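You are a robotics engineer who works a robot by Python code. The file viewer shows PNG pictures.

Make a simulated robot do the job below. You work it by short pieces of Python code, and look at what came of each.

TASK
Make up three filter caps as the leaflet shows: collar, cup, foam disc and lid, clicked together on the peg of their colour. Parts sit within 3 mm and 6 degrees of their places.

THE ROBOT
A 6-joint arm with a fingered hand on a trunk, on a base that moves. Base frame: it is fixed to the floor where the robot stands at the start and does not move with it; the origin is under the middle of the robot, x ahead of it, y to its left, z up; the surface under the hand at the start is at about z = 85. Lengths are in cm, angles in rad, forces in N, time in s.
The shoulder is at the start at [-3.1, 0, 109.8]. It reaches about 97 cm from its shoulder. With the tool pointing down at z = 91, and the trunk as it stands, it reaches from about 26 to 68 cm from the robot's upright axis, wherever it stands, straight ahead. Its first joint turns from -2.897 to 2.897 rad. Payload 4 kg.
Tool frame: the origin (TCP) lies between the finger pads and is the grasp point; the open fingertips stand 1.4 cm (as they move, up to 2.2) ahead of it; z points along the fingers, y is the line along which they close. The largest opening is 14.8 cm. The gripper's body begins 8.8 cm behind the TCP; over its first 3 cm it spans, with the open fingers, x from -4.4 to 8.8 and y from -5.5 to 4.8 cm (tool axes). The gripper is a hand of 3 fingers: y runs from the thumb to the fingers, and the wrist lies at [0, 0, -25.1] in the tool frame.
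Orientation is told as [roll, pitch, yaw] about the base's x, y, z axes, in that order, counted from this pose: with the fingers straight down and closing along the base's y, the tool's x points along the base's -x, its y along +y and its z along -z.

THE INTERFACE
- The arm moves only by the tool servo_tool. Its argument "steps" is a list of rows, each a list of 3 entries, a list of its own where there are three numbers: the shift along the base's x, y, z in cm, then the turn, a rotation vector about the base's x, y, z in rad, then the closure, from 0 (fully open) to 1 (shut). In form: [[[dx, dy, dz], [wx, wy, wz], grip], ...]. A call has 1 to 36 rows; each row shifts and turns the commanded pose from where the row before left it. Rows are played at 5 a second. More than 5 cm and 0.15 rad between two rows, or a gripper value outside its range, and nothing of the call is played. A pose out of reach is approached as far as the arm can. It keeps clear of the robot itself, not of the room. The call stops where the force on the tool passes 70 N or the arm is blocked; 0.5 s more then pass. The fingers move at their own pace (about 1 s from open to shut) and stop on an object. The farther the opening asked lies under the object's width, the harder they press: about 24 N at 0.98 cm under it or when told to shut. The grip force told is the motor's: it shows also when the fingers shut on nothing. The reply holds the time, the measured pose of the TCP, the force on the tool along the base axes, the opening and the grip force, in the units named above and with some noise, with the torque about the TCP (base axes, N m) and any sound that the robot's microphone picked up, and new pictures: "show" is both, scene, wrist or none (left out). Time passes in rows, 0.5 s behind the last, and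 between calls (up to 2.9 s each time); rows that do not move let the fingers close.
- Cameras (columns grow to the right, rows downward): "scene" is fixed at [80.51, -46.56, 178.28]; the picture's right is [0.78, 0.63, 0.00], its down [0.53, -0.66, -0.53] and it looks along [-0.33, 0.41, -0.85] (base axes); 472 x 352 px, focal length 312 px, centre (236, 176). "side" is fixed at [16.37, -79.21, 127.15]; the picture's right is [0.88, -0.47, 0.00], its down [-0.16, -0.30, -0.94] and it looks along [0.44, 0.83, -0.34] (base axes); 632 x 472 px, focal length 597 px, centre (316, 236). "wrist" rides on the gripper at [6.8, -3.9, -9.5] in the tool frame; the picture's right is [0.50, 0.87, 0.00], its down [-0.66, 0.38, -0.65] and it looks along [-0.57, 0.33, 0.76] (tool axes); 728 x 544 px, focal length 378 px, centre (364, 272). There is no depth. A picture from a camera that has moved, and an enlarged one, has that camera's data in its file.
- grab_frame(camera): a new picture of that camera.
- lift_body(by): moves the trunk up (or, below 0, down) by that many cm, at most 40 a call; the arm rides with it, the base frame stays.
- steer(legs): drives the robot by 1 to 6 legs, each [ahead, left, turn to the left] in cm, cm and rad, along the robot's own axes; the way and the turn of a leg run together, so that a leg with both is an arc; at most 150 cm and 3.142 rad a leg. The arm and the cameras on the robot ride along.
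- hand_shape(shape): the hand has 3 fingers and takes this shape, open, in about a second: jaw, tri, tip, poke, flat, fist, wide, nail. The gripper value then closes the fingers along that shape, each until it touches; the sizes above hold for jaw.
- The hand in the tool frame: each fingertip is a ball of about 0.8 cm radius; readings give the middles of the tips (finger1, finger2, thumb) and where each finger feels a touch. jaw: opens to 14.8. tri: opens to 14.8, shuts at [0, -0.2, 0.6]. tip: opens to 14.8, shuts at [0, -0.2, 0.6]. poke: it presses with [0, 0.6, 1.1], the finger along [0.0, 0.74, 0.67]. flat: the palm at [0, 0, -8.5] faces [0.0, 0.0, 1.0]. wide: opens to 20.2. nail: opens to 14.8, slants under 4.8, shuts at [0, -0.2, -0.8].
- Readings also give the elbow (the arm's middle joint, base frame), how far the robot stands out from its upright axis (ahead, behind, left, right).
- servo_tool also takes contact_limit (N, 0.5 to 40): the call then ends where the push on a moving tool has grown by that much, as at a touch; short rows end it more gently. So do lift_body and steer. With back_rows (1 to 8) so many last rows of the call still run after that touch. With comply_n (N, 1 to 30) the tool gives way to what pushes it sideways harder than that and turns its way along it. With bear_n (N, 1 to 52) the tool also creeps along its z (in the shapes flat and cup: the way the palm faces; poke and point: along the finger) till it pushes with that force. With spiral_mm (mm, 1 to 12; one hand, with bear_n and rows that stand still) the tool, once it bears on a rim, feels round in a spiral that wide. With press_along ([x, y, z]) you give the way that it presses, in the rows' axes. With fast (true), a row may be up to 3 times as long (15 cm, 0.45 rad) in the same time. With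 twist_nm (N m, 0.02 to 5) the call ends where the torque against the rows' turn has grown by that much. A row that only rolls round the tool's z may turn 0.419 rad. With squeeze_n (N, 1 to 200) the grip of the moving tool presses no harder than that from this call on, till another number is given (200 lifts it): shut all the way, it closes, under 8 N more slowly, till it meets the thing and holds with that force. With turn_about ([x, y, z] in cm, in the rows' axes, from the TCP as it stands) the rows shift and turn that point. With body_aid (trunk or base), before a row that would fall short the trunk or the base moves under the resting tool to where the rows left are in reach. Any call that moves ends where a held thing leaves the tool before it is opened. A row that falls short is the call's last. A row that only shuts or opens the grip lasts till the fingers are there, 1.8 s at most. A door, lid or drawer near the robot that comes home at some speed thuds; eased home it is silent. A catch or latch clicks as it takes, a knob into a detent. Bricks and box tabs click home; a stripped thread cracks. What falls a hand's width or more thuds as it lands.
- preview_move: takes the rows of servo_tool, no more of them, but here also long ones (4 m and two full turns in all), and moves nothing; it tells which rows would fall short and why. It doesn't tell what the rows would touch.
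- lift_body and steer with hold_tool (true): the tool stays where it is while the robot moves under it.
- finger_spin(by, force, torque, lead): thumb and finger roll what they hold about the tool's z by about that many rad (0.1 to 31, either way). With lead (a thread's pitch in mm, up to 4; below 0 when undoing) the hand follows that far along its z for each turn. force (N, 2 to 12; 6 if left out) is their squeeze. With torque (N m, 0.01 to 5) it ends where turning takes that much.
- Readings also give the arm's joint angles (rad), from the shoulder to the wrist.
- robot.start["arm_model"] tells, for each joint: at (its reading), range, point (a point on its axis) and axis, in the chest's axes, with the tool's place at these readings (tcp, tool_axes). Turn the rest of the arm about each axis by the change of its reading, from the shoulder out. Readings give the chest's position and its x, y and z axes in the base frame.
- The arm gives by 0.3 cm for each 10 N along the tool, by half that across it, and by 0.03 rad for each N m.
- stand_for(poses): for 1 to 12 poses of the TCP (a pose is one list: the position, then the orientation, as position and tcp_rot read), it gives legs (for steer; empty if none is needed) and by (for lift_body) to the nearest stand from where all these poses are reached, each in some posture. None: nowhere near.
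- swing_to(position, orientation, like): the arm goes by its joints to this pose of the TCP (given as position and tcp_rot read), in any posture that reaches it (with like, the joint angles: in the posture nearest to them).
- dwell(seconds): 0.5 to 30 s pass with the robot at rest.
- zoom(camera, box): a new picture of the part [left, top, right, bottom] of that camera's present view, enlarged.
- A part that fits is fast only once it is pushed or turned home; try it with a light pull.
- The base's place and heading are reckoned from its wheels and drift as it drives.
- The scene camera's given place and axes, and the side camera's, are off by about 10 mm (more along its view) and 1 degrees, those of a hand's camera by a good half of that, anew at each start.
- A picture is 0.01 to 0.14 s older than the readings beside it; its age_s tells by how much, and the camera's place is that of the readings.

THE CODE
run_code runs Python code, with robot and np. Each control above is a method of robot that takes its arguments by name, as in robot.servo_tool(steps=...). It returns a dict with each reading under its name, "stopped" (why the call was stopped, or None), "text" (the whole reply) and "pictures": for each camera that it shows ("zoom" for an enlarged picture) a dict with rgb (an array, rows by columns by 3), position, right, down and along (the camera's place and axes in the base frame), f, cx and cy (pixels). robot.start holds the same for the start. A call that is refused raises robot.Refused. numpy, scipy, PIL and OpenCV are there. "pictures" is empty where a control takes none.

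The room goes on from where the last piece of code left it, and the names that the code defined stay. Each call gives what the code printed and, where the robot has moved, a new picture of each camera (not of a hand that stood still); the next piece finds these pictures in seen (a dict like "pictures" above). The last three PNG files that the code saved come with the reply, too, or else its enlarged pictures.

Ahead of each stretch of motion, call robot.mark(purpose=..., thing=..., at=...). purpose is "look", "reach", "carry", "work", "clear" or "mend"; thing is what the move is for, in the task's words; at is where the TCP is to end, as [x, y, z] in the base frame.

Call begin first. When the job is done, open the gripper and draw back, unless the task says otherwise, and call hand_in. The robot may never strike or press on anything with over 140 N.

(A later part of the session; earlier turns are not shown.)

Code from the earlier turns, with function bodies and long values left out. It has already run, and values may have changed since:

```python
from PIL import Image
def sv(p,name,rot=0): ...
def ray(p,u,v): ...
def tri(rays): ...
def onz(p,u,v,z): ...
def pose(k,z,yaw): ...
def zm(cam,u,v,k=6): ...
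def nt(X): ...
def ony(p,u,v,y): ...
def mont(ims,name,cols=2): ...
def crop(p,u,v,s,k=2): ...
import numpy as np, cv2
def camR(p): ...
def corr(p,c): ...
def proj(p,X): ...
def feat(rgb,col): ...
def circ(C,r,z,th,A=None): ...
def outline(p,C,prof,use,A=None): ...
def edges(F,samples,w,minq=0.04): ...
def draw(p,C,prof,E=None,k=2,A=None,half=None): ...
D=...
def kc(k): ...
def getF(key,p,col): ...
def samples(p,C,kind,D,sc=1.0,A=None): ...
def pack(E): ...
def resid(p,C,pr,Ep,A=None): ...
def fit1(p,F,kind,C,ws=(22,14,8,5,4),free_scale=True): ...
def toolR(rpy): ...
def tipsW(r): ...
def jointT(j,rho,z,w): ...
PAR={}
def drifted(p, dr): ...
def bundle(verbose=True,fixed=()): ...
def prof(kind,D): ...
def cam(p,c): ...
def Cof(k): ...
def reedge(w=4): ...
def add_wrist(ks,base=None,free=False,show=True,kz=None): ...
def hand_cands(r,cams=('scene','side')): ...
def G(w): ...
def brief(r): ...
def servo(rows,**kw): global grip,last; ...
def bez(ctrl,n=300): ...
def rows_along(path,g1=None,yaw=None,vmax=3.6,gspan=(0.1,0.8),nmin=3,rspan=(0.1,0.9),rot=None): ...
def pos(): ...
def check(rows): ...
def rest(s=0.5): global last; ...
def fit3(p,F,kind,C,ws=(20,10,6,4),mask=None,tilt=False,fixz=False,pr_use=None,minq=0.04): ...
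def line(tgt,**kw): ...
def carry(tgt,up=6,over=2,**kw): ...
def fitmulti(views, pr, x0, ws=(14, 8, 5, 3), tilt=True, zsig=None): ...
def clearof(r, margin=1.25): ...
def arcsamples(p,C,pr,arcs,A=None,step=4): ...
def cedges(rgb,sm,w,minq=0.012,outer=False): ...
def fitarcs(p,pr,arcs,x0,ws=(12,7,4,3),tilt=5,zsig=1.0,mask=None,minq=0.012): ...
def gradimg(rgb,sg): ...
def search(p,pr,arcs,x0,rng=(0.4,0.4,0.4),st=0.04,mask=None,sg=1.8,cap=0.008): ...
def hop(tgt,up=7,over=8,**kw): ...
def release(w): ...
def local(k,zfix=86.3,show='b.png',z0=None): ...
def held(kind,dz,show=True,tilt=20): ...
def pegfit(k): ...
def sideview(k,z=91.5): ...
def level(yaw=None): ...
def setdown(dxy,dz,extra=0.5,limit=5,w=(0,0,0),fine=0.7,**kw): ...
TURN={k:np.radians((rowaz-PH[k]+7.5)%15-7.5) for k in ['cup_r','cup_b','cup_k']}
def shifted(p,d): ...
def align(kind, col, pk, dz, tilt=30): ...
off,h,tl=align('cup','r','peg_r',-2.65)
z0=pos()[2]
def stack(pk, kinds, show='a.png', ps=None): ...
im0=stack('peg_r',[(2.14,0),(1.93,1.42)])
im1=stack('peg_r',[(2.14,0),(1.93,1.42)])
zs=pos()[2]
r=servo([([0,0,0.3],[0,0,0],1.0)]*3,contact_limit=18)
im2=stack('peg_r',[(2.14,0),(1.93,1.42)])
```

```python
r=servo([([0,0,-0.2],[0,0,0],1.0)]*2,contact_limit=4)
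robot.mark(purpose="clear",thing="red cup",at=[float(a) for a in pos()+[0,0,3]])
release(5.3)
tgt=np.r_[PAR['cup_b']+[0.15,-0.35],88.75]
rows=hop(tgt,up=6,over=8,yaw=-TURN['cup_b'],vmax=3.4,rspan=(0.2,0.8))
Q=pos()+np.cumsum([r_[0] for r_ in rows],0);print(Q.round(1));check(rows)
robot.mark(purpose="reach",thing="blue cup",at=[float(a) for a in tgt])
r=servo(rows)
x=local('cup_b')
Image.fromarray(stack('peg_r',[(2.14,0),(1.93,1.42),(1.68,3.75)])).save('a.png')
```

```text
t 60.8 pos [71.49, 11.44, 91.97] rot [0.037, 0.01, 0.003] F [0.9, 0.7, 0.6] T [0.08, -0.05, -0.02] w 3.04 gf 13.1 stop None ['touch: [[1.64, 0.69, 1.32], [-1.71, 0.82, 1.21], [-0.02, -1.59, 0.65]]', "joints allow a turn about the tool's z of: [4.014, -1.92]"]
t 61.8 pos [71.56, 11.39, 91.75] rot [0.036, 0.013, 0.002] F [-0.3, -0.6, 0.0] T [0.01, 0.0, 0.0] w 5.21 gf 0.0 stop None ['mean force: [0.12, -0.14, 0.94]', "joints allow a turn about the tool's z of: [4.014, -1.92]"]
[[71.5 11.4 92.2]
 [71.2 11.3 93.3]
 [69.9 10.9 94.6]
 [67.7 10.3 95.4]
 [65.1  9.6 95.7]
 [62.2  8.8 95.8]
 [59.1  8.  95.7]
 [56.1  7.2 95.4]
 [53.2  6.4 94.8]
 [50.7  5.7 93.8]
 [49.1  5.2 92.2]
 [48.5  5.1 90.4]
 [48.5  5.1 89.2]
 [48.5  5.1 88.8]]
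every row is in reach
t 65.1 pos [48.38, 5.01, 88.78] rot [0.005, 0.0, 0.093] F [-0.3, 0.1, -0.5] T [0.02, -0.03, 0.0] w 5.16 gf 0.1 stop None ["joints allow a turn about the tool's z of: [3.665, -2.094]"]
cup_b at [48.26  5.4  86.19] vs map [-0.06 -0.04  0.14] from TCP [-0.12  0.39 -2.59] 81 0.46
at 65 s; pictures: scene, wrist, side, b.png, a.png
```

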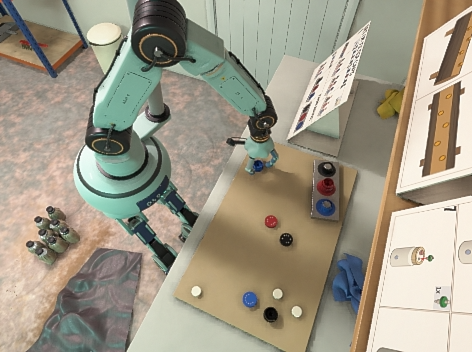

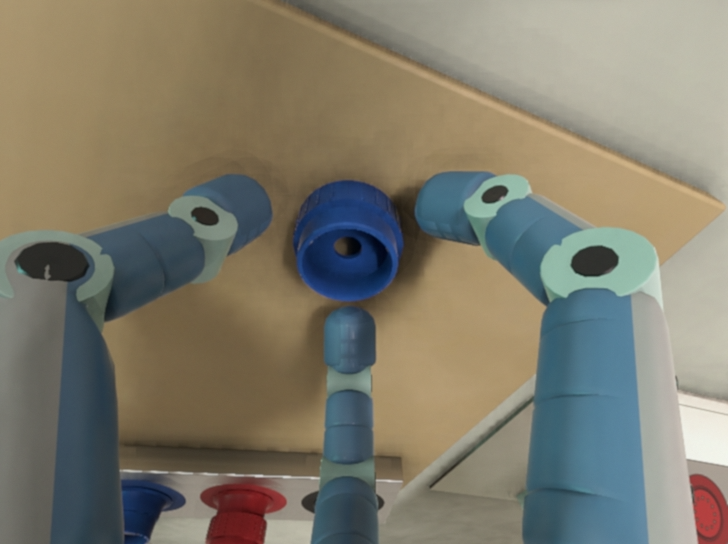

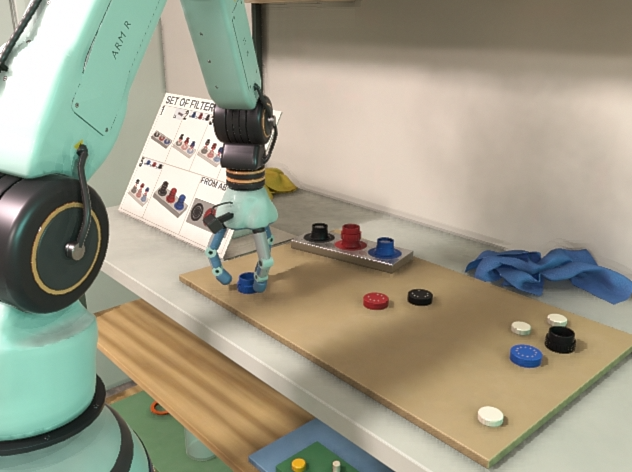

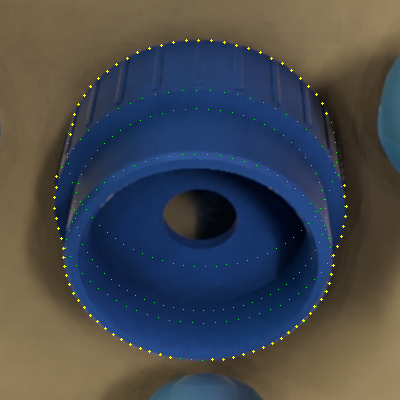

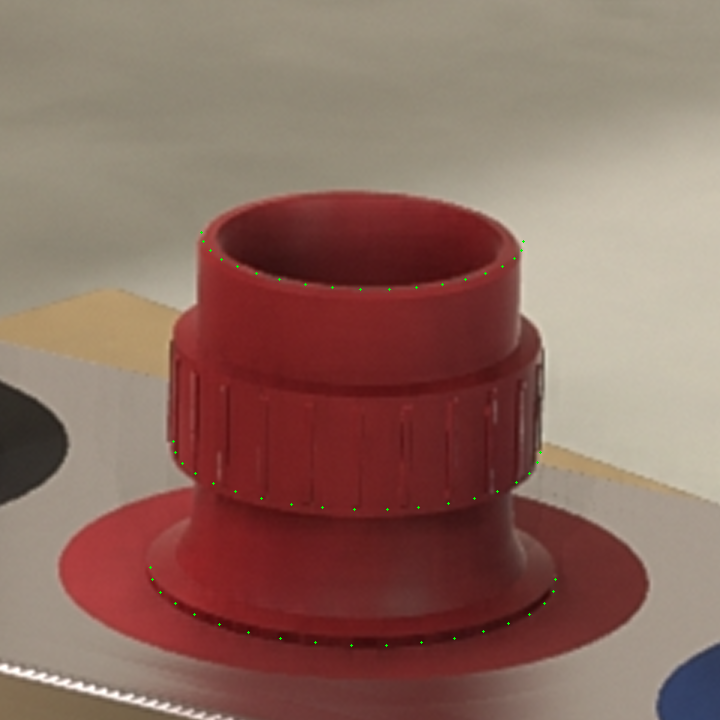

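```python
d=x-pos()-[-0.02,0.25,-2.48]
r=servo([(d,[0,0,0],G(4.6)),([0,0,0],[0,0,0],1.0)],squeeze_n=8);print(r['fingertips'])
xh,im1,pw=held('cup',-2.55)
assert 2.9<r['grip_width']<3.6 and r['grip_force']>3
tgt=np.r_[PAR['peg_b']-[0.1,0.35],94.0]
robot.mark(purpose="carry",thing="blue cup",at=[float(tgt[0]),float(tgt[1]),91.9])
rows=carry(tgt,up=7,over=2.5,yaw=0,vmax=3.2);check(rows)
r=servo(rows);rest()
off,h,tl=align('cup','b','peg_b',-2.65)
```

```text
t 66.6 pos [48.3, 5.14, 88.71] rot [0.005, 0.0, 0.093] F [-0.4, 0.3, -0.5] T [0.01, 0.01, 0.0] w 2.9 gf 5.5 stop None ['touch: [[1.48, 0.82, 0.77], [-1.55, 1.01, 0.69], [-0.02, -1.49, 0.73]]', "joints allow a turn about the tool's z of: [3.665, -2.094]"]
[[1.92, 1.11, 0.58], [-2.19, 1.33, 0.46], [0.02, -2.01, 0.59]]
held [48.36  5.68 86.12] tilt [ 0.012 -0.014] from TCP [ 0.06  0.54 -2.59] n 83 res 0.61 score 0.96
Traceback (most recent call last):
  File "code54", line 5, in <module>
    assert 2.9<r['grip_width']<3.6 and r['grip_force']>3
           ^^^^^^^^^^^^^^^^^^^^^^^^^^^^^^^^^^^^^^^^^^^^^
AssertionError
at 67 s; pictures: scene, wrist, side, 292_zoom.png
```

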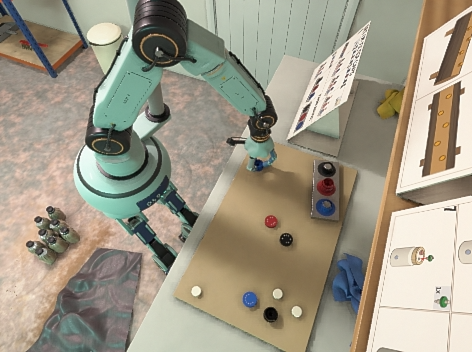

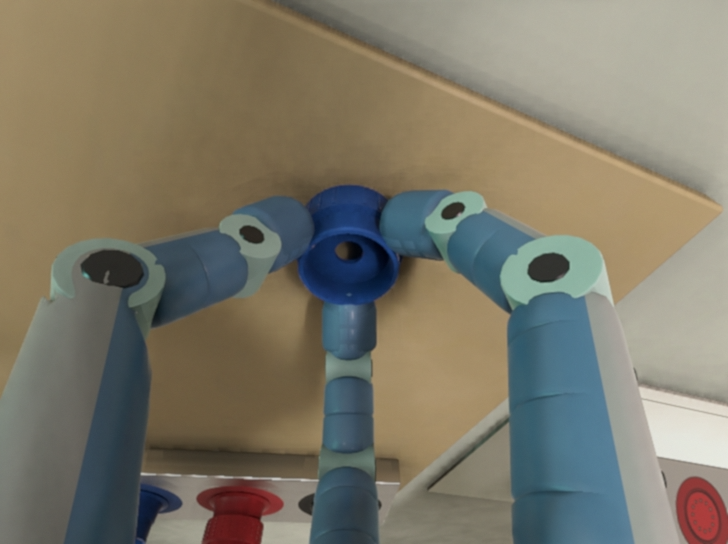

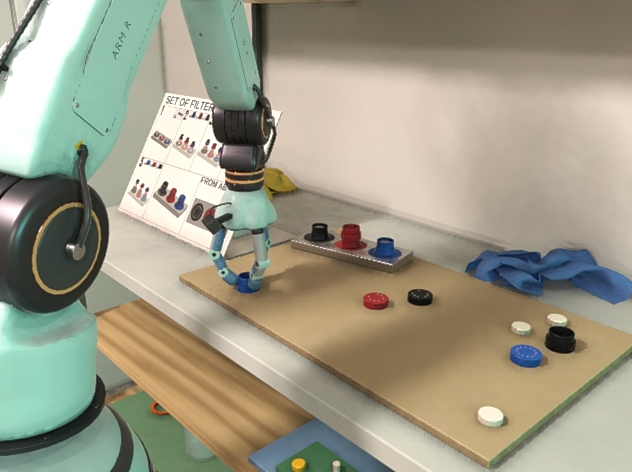

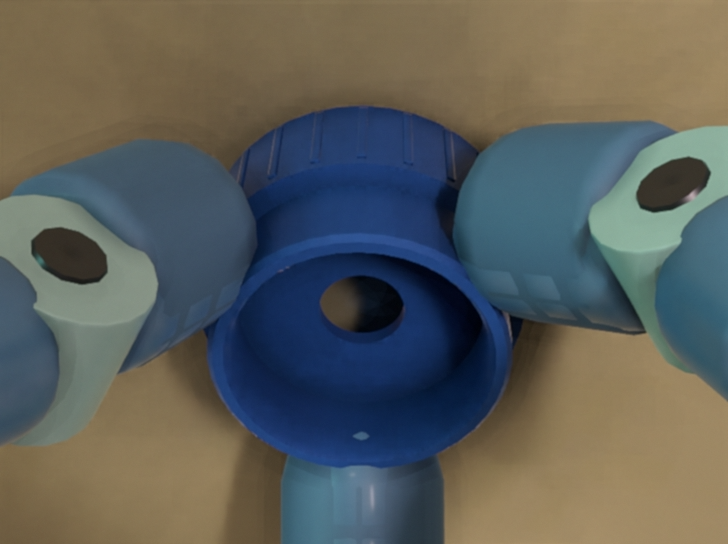

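```python
tgt=np.r_[PAR['peg_b']-[0.12,0.6],94.0]
robot.mark(purpose="carry",thing="blue cup",at=[float(tgt[0]),float(tgt[1]),91.9])
rows=carry(tgt,up=7,over=2.5,yaw=0,vmax=3.2);check(rows)
r=servo(rows);rest()
off,h,tl=align('cup','b','peg_b',-2.65)
```

```text
every row is in reach
t 69.9 pos [74.8, 4.81, 93.89] rot [-0.001, -0.001, 0.002] F [-0.9, -0.5, -0.6] T [0.01, 0.01, -0.02] w 2.79 gf 8.4 stop None ['touch: [[1.57, 0.8, 0.7], [-1.44, 1.01, 0.69], [-0.03, -1.45, 0.71]]', "joints allow a turn about the tool's z of: [4.014, -1.92]"]
t 70.4 pos [74.79, 4.82, 93.9] rot [-0.001, -0.003, 0.002] F [-0.4, -0.9, -0.1] T [0.0, 0.03, 0.01] w 2.81 gf 8.2 stop None ['mean force: [0.4, -0.31, 0.28]', 'touch: [[1.51, 0.81, 0.68], [-1.62, 0.94, 0.56], [0.0, -1.4, 0.68]]']
[[1.85, 1.01, 0.52], [-2.01, 1.13, 0.47], [0.02, -2.01, 0.59]]
held [74.99  5.4  91.43] tilt [-0.012 -0.016] from TCP [ 0.2   0.58 -2.47] n 79 res 0.48 score 0.97
peg_b [74.81  5.42 86.3 ] vs map [-0.14  0.05  0.24] 34 0.13
side anchor [ 0.01 -0.    0.  ]
wrist only: offset [-0.18  0.03] height over block 3.29
joint: offset [-0.17  0.04] height over block 3.38 tilt [-0.    -0.027] side edges 41
at 70 s; pictures: scene, wrist, side, a.png, b.png
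```

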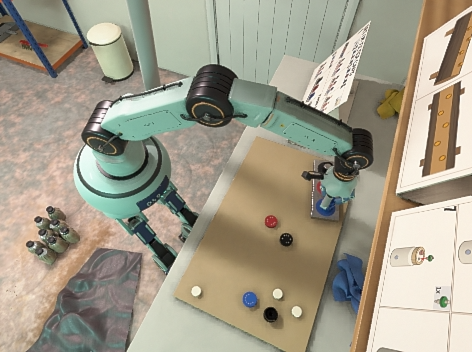

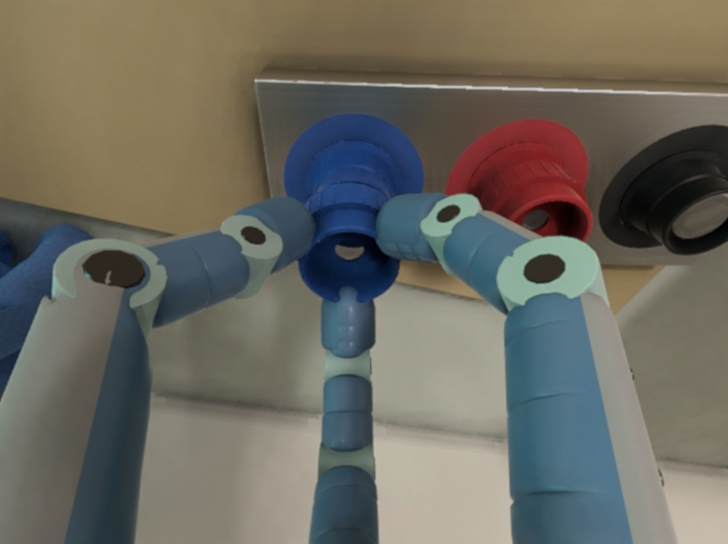

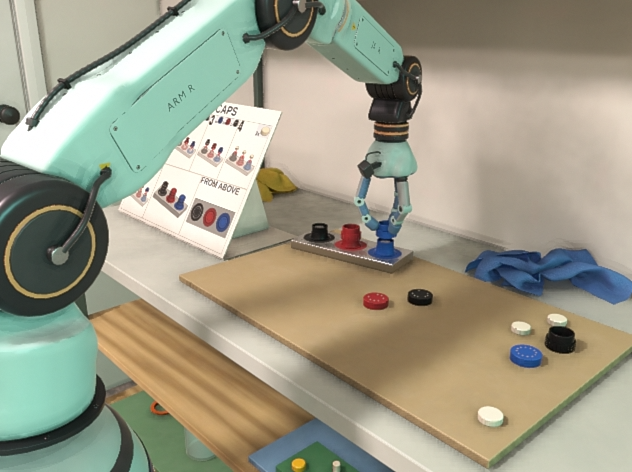

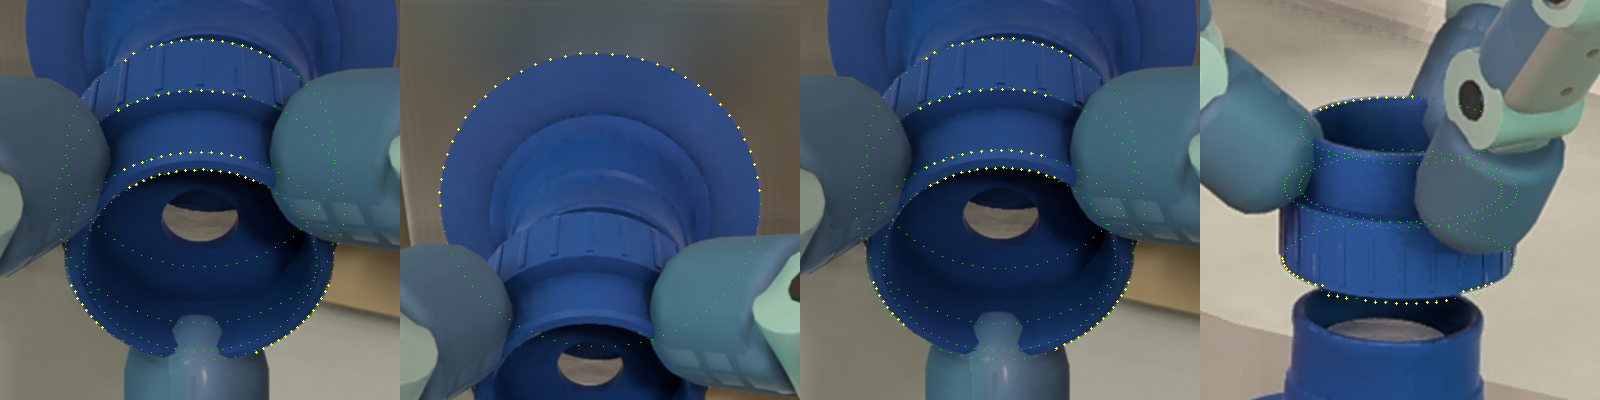

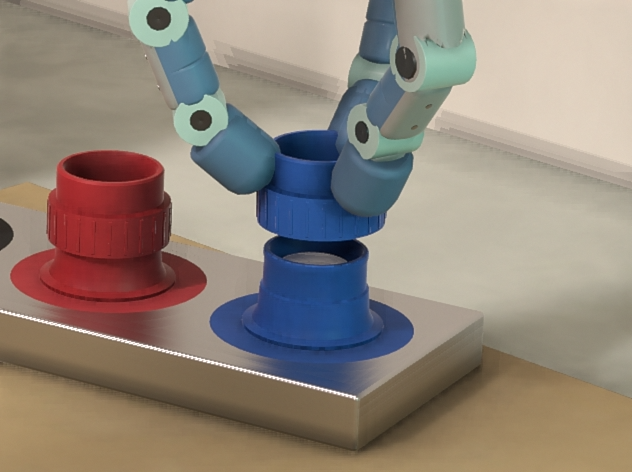

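```python
z0=pos()[2]
r=setdown(off+[-0.03,0],h-1.36,extra=0.5,limit=11,w=(0.004,0.012,0),fine=1.2,turn_about=[0.2,0.5,-2.45])
print('went',z0-pos()[2],'expected',h-1.36);print(r['fingertips'])
im1=stack('peg_b',[(2.14,0),(1.93,1.36)]);mont([im1,zm('wrist',350,240,3)['rgb']],'a.png')
```

```text
t 72.9 pos [74.75, 4.91, 91.89] rot [0.004, 0.009, 0.003] F [0.4, 0.9, 9.0] T [0.14, 0.1, -0.01] w 2.84 gf 8.2 stop None ['touch: [[1.64, 0.95, 1.21], [-1.69, 0.98, 1.1], [0.01, -1.36, 0.62]]', "joints allow a turn about the tool's z of: [4.014, -1.92]", 'heard: snap']
went 2.010000000000005 expected 2.019330382180253
[[1.85, 1.01, 0.52], [-1.95, 1.1, 0.49], [0.07, -1.9, 0.51]]
at 73 s; pictures: scene, wrist, side, a.png
```

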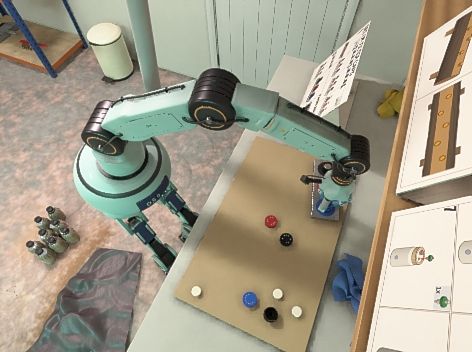

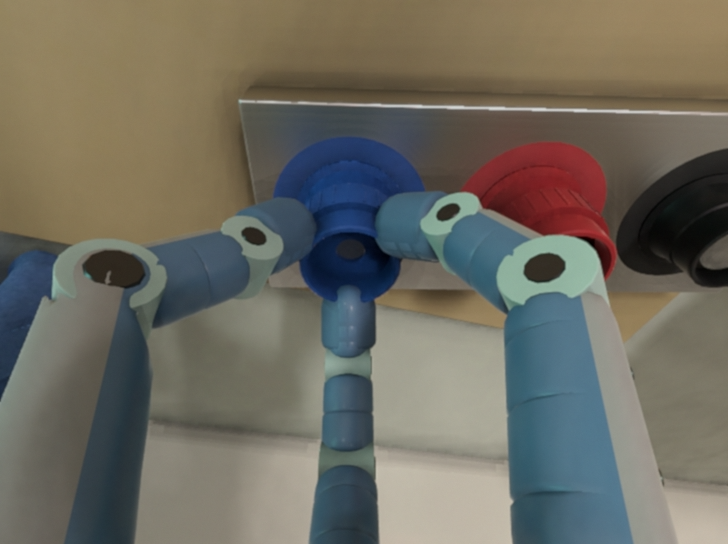

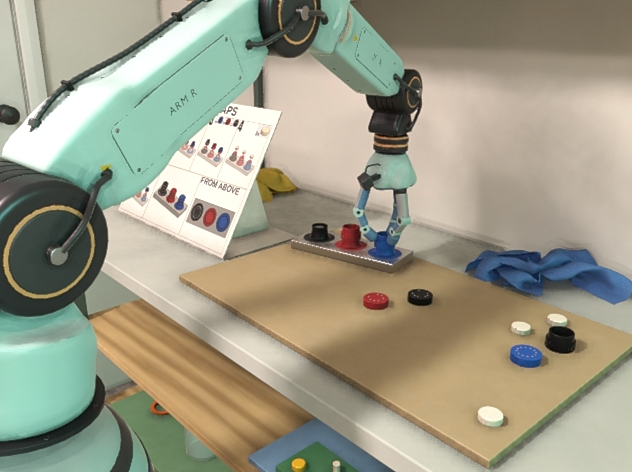

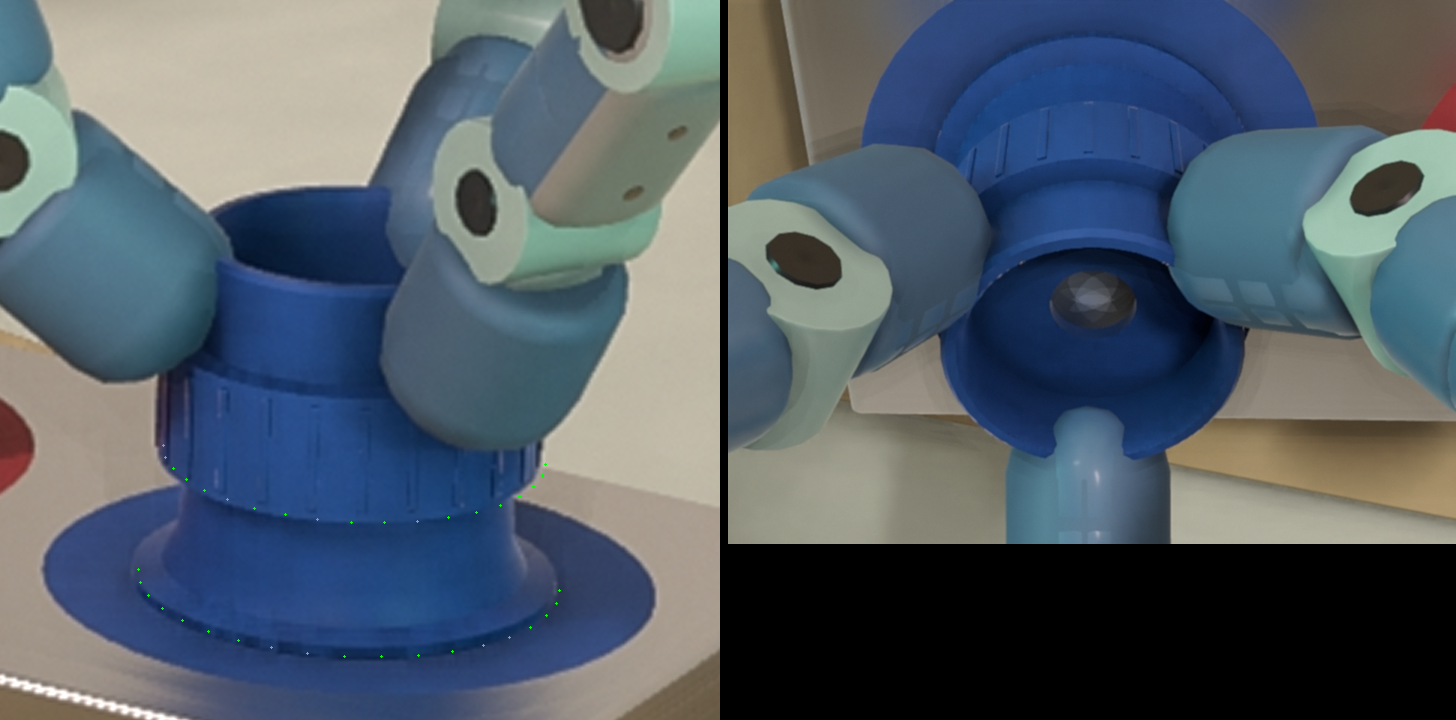

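```python
robot.mark(purpose="work",thing="blue cup",at=[float(a) for a in pos()])
zs=pos()[2]
r=servo([([0,0,0.27],[0,0,0],1.0)]*3,contact_limit=18)
im2=stack('peg_b',[(2.14,0),(1.93,1.36)]);print(pos()[2]-zs)
mont([im1,im2],'a.png')
```

```text
t 73.9 pos [74.62, 4.89, 92.23] rot [0.0, 0.01, 0.001] F [1.5, 0.9, -0.8] T [0.01, 0.01, 0.02] w 2.81 gf 7.9 stop None ['touch: [[1.52, 0.96, 1.14], [-1.74, 1.09, 0.94], [0.02, -1.41, 0.64]]', "joints allow a turn about the tool's z of: [4.014, -1.92]"]
0.3400000000000034
at 74 s; pictures: scene, wrist, side, a.png
```

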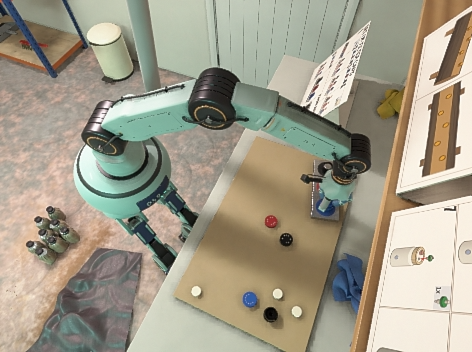

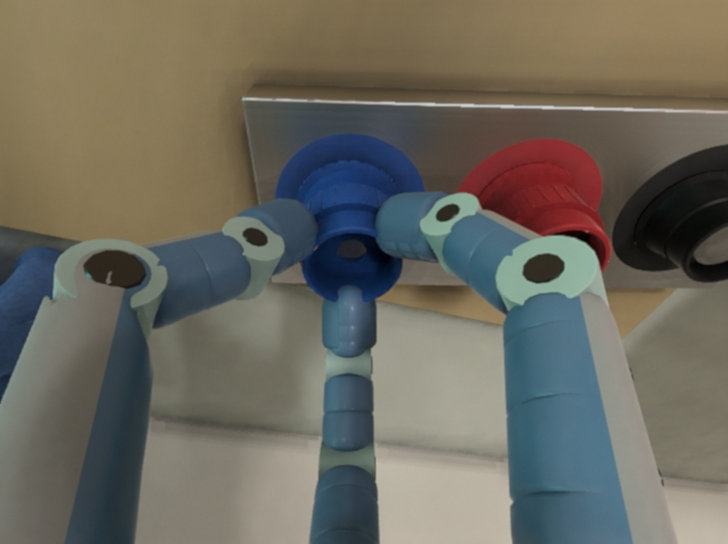

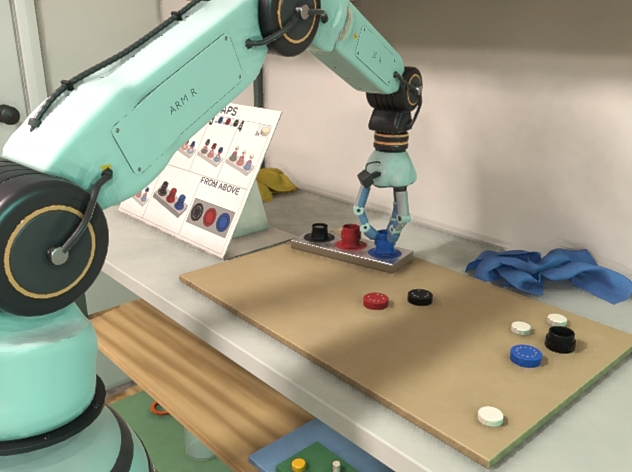

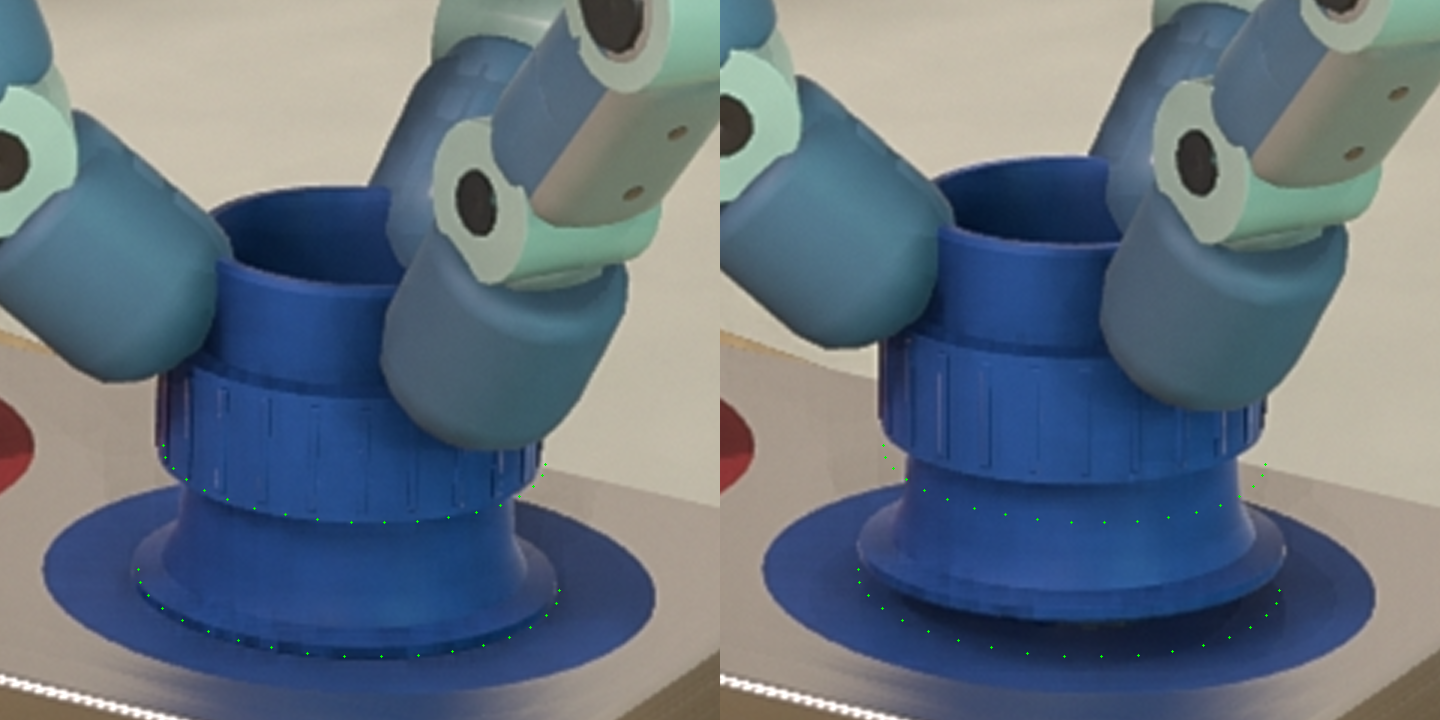

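```python
r=servo([([0.03,0,-0.24],[0,0,0],1.0)]*2,contact_limit=4)
robot.mark(purpose="clear",thing="blue cup",at=[float(a) for a in pos()+[0,0,3]])
release(5.3)
tgt=np.r_[PAR['cup_k']+[-0.12,-0.25],88.75]
rows=hop(tgt,up=6,over=8,yaw=-TURN['cup_k'],vmax=3.9,rspan=(0.2,0.8))
Q=pos()+np.cumsum([r_[0] for r_ in rows],0);print(Q.round(1));check(rows)
robot.mark(purpose="reach",thing="black cup",at=[float(a) for a in tgt])
r=servo(rows)
x=local('cup_k')
Image.fromarray(stack('peg_b',[(2.14,0),(1.93,1.36),(1.68,3.68)])).save('a.png')
```

```text
t 74.6 pos [74.72, 4.89, 92.01] rot [0.001, 0.008, 0.001] F [1.1, 0.6, 3.5] T [0.12, 0.04, 0.0] w 2.81 gf 8.4 stop None ['touch: [[1.59, 0.98, 1.27], [-1.61, 1.05, 1.12], [0.06, -1.35, 0.67]]', "joints allow a turn about the tool's z of: [4.014, -1.92]"]
t 75.8 pos [74.77, 4.86, 91.68] rot [0.0, 0.01, 0.001] F [-0.9, -1.0, 0.7] T [-0.02, 0.0, 0.02] w 5.3 gf 0.1 stop None ['mean force: [-0.11, -0.13, 1.41]', "joints allow a turn about the tool's z of: [4.014, -1.92]"]
[[ 74.8   4.8  92.1]
 [ 74.8   4.3  93.3]
 [ 75.    2.6  94.4]
 [ 75.3   0.   95.1]
 [ 75.7  -3.1  95.5]
 [ 76.1  -6.6  95.7]
 [ 76.6 -10.3  95.7]
 [ 77.  -14.1  95.7]
 [ 77.5 -18.   95.5]
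 [ 77.9 -21.7  95.1]
 [ 78.3 -25.1  94.5]
 [ 78.7 -28.1  93.7]
 [ 79.  -30.4  92.3]
 [ 79.1 -31.3  90.5]
 [ 79.1 -31.4  89.2]
 [ 79.1 -31.4  88.8]]
every row is in reach
t 79.4 pos [79.14, -31.43, 88.92] rot [0.003, 0.002, -0.016] F [0.4, -0.4, -0.4] T [-0.02, 0.0, -0.02] w 5.29 gf 0.1 stop None ["joints allow a turn about the tool's z of: [4.712, -1.222]"]
cup_k at [ 79.21 -30.98  86.14] vs map [-0.01  0.2   0.08] from TCP [ 0.07  0.45 -2.78] 82 0.4
at 79 s; pictures: scene, wrist, side, b.png, a.png
```

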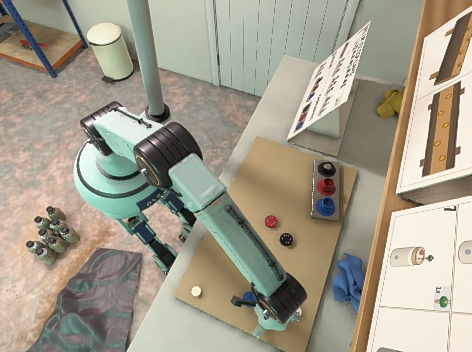

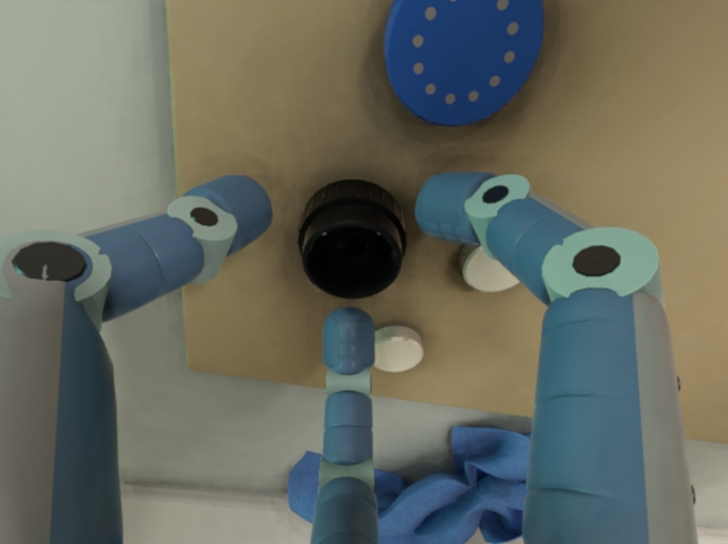

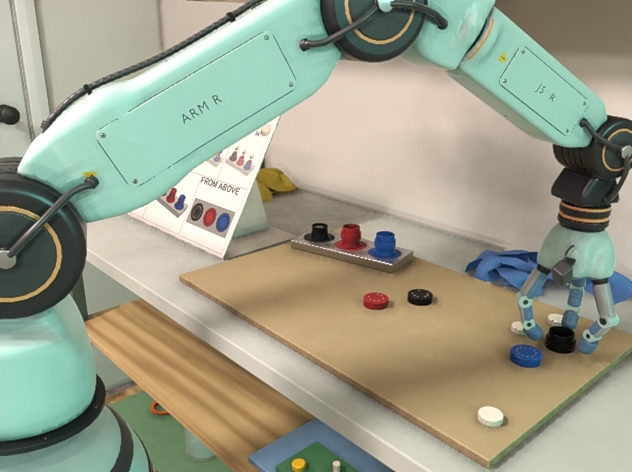

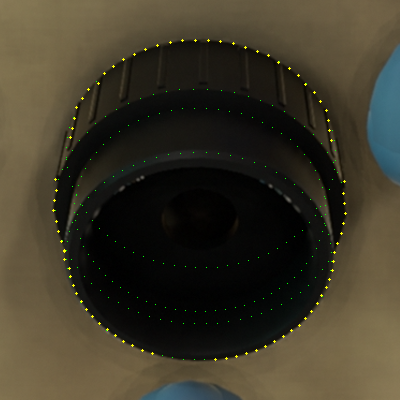

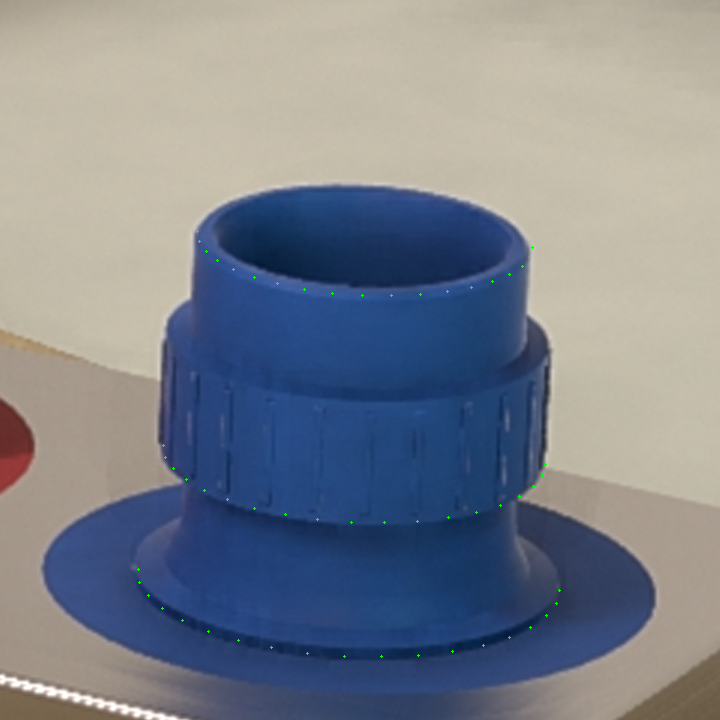

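```python
TOP={'peg_r':91.85,'peg_b':91.85,'peg_k':90.65}
def clearance(rows,drop=2.7,rad=2.0,skip=None,rt=2.4):
    Q=np.vstack([pos(),pos()+np.cumsum([r_[0] for r_ in rows],0)])
    Q=np.vstack([np.linspace(Q[i],Q[i+1],8) for i in range(len(Q)-1)]);out={}
    for k,top in TOP.items():
        c=PAR[k];best=99
        if k!=skip and rad>0:
            dh=np.linalg.norm(Q[:,:2]+[0,.3]-c,axis=1)-rad-2.0;dv=Q[:,2]-drop-top
            best=np.hypot(np.maximum(dh,0),np.maximum(dv,0)).min()
        for a in np.radians([30,150,270]):
            for rr,zz,rb in [(rt,-0.6,0.85),(rt+1.6,1.1,1.1)]:
                T=Q+[rr*np.cos(a),rr*np.sin(a),zz]
                best=min(best,(np.hypot(np.maximum(np.linalg.norm(T[:,:2]-c,axis=1)-2.0,0),np.maximum(T[:,2]-top,0))-rb).min())
        out[k]=round(float(best),2)
    print('clearance',out,'max z',Q[:,2].max().round(1))
d=x-pos()-[0.03,0.33,-2.5]
r=servo([(d,[0,0,0],G(4.6)),([0,0,0],[0,0,0],1.0)],squeeze_n=8);print(r['fingertips'])
xh,im1,pw=held('cup',-2.55)
assert 2.6<r['grip_width']<3.6 and r['grip_force']>3
tgt=np.r_[PAR['peg_k']-[0.04,0.2]-(xh[:2]-pos()[:2]),94.0]
p0=pos()
rows=rows_along(bez([p0,p0+[0,0,9],[65,-5,96],tgt+[-4,-3,2.5],tgt+[0,0,2],tgt]),yaw=0,vmax=4.0);check(rows);clearance(rows,skip='peg_k')
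sv(pw,'a.png')
```

```text
t 81.0 pos [79.11, -31.15, 88.64] rot [0.003, 0.002, -0.016] F [-0.5, 1.1, -0.1] T [0.0, -0.02, 0.0] w 3.09 gf 5.1 stop None ['touch: [[1.48, 0.94, 0.76], [-1.6, 0.9, 0.83], [0.04, -1.58, 0.8]]', "joints allow a turn about the tool's z of: [4.712, -1.222]"]
[[2.01, 1.03, 0.55], [-1.99, 1.13, 0.52], [-0.04, -2.09, 0.57]]
held [ 79.03 -31.    86.12] tilt [ 0.007 -0.01 ] from TCP [-0.08  0.15 -2.52] n 92 res 0.67 score 0.98
every row is in reach
clearance {'peg_r': 1.49, 'peg_b': 3.95, 'peg_k': 1.91} max z 96.1
at 81 s; pictures: scene, wrist, side, a.png
```

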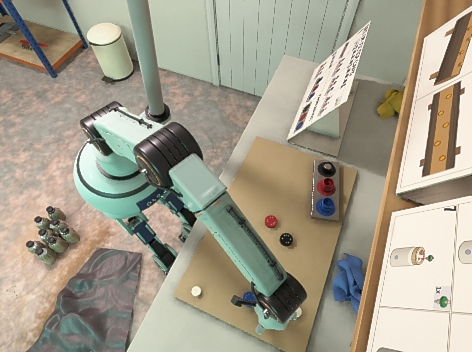

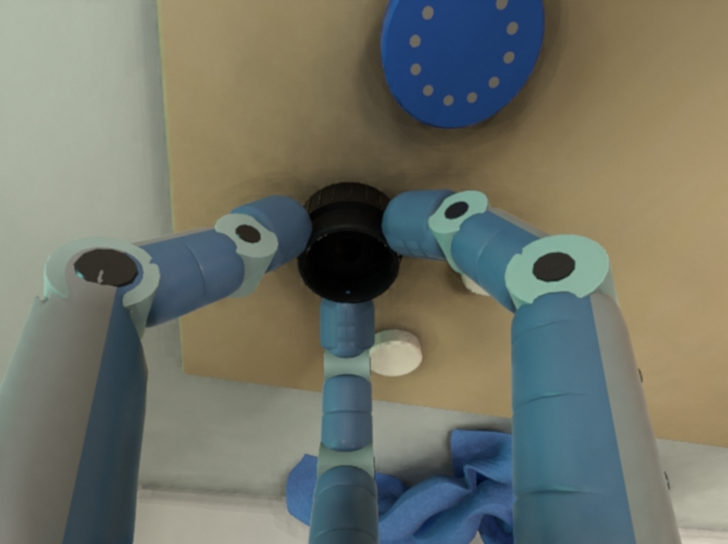

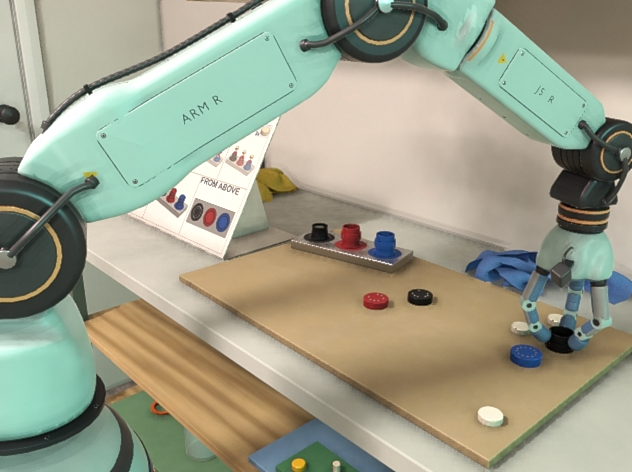

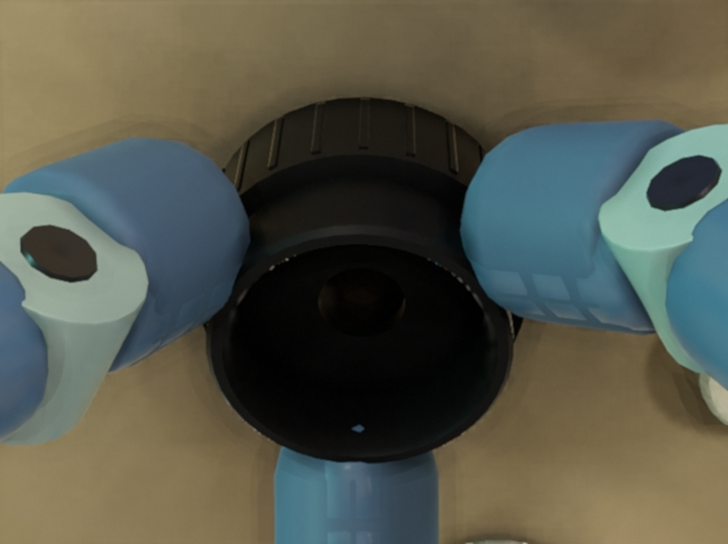

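```python
robot.mark(purpose="carry",thing="black cup",at=[float(tgt[0]),float(tgt[1]),91.9])
r=servo(rows);rest()
off,h,tl=align('cup','k','peg_k',-2.6)
```

```text
t 85.5 pos [68.17, 17.83, 93.97] rot [-0.001, 0.002, -0.006] F [0.3, 0.7, -0.1] T [-0.03, -0.02, -0.01] w 2.77 gf 7.8 stop None ['touch: [[1.49, 0.91, 0.68], [-1.61, 0.86, 0.72], [-0.04, -1.41, 0.65]]', "joints allow a turn about the tool's z of: [3.84, -2.094]"]
t 86.0 pos [68.16, 17.81, 93.98] rot [0.001, 0.0, -0.006] F [-0.7, 0.1, 0.6] T [-0.03, -0.02, -0.03] w 2.77 gf 8.3 stop None ['mean force: [-0.13, -0.06, -0.19]', 'touch: [[1.51, 0.91, 0.63], [-1.54, 0.92, 0.73], [0.09, -1.48, 0.71]]']
[[1.9, 1.23, 0.65], [-1.97, 1.14, 0.62], [-0.02, -2.03, 0.55]]
held [68.16 17.87 91.46] tilt [-0.025  0.009] from TCP [-0.    0.06 -2.52] n 90 res 0.5 score 0.97
peg_k [68.01 17.85 86.28] vs map [-0.11 -0.33  0.23] 35 0.09
side anchor [ 0.02 -0.   -0.  ]
wrist only: offset [-0.15 -0.01] height over block 3.34
joint: offset [-0.07  0.03] height over block 3.46 tilt [-0.031  0.013] side edges 42
at 86 s; pictures: scene, wrist, side, a.png, b.png
```

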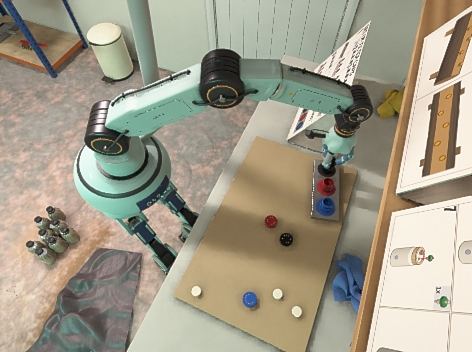

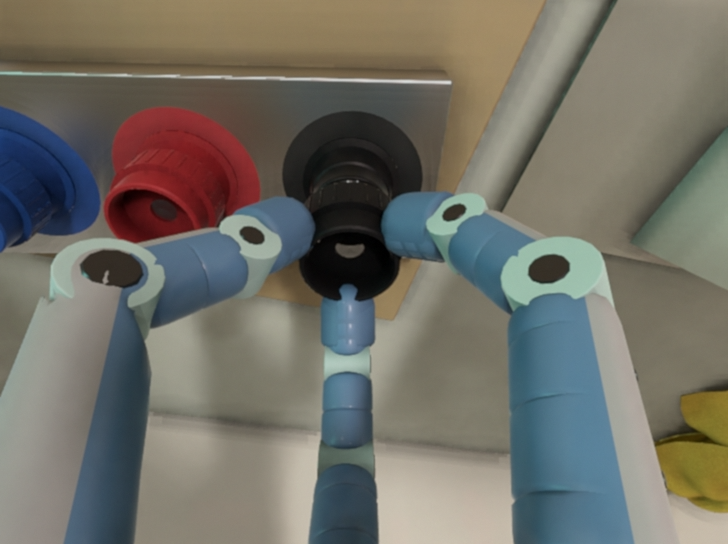

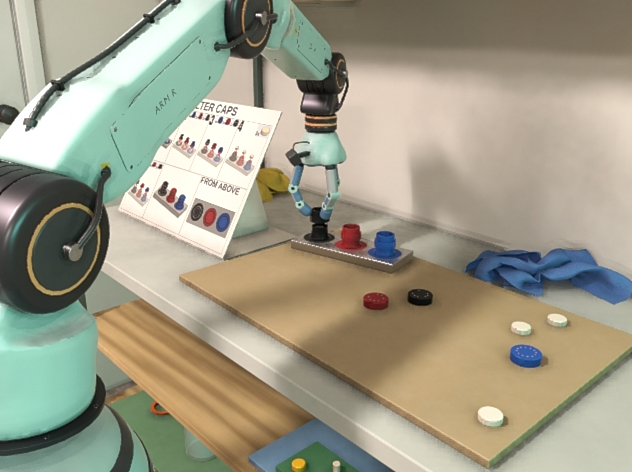

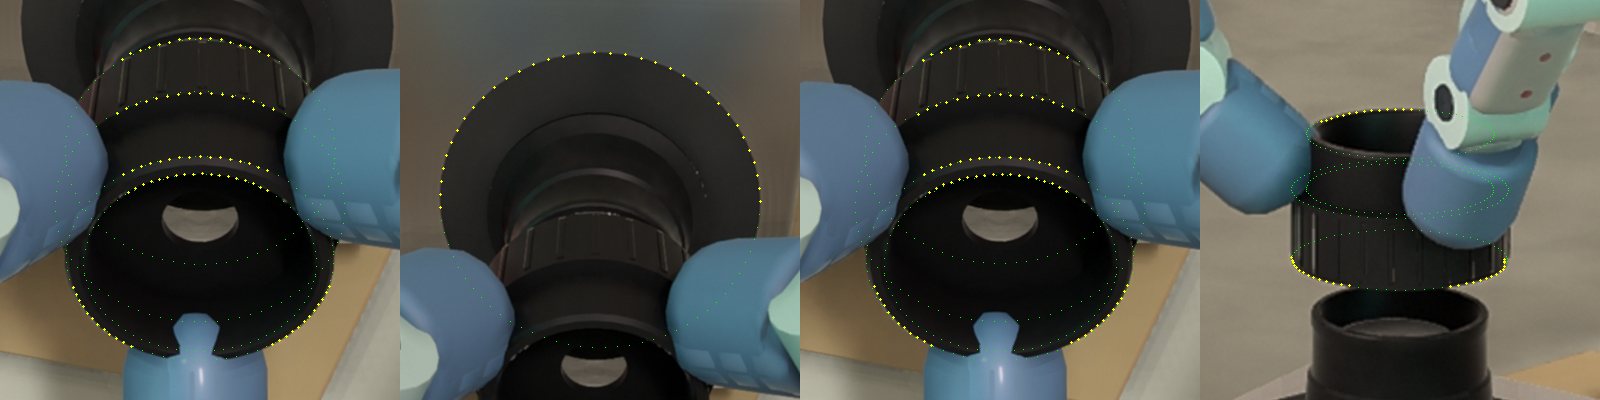

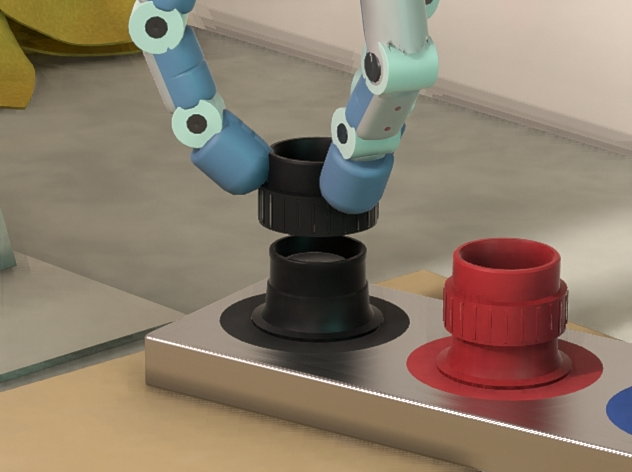

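```python
z0=pos()[2]
r=setdown(off+[-0.06,0],h-1.36,extra=0.5,limit=11,w=(0.028,-0.014,0),fine=1.2,turn_about=[0,0.1,-2.45])
print('went',z0-pos()[2],'expected',h-1.36)
im1=stack('peg_k',[(2.14,0),(1.93,1.36)])
if 'snap' in r['text']:
    robot.mark(purpose="work",thing="black cup",at=[float(a) for a in pos()])
    zs=pos()[2]
    r=servo([([0,0,0.27],[0,0,0],1.0)]*3,contact_limit=18);print(pos()[2]-zs)
im2=stack('peg_k',[(2.14,0),(1.93,1.36)])
mont([im1,im2],'a.png')
```

```text
t 88.7 pos [68.11, 17.65, 91.82] rot [0.034, -0.015, -0.008] F [0.8, 0.2, 10.6] T [0.03, -0.02, -0.02] w 2.84 gf 8.1 stop None ['touch: [[1.57, 0.92, 0.86], [-1.57, 1.09, 1.08], [-0.02, -1.48, 0.74]]', "joints allow a turn about the tool's z of: [3.84, -2.094]", 'heard: snap']
went 2.160000000000011 expected 2.0989484876648232
t 89.8 pos [67.9, 17.73, 92.18] rot [0.031, -0.01, -0.006] F [0.0, -0.1, 0.1] T [0.0, 0.0, 0.02] w 2.82 gf 8.0 stop None ['touch: [[1.68, 0.73, 1.01], [-1.54, 1.05, 1.0], [-0.04, -1.46, 0.69]]', "joints allow a turn about the tool's z of: [3.84, -2.094]"]
0.36000000000001364
at 90 s; pictures: scene, wrist, side, a.png
```

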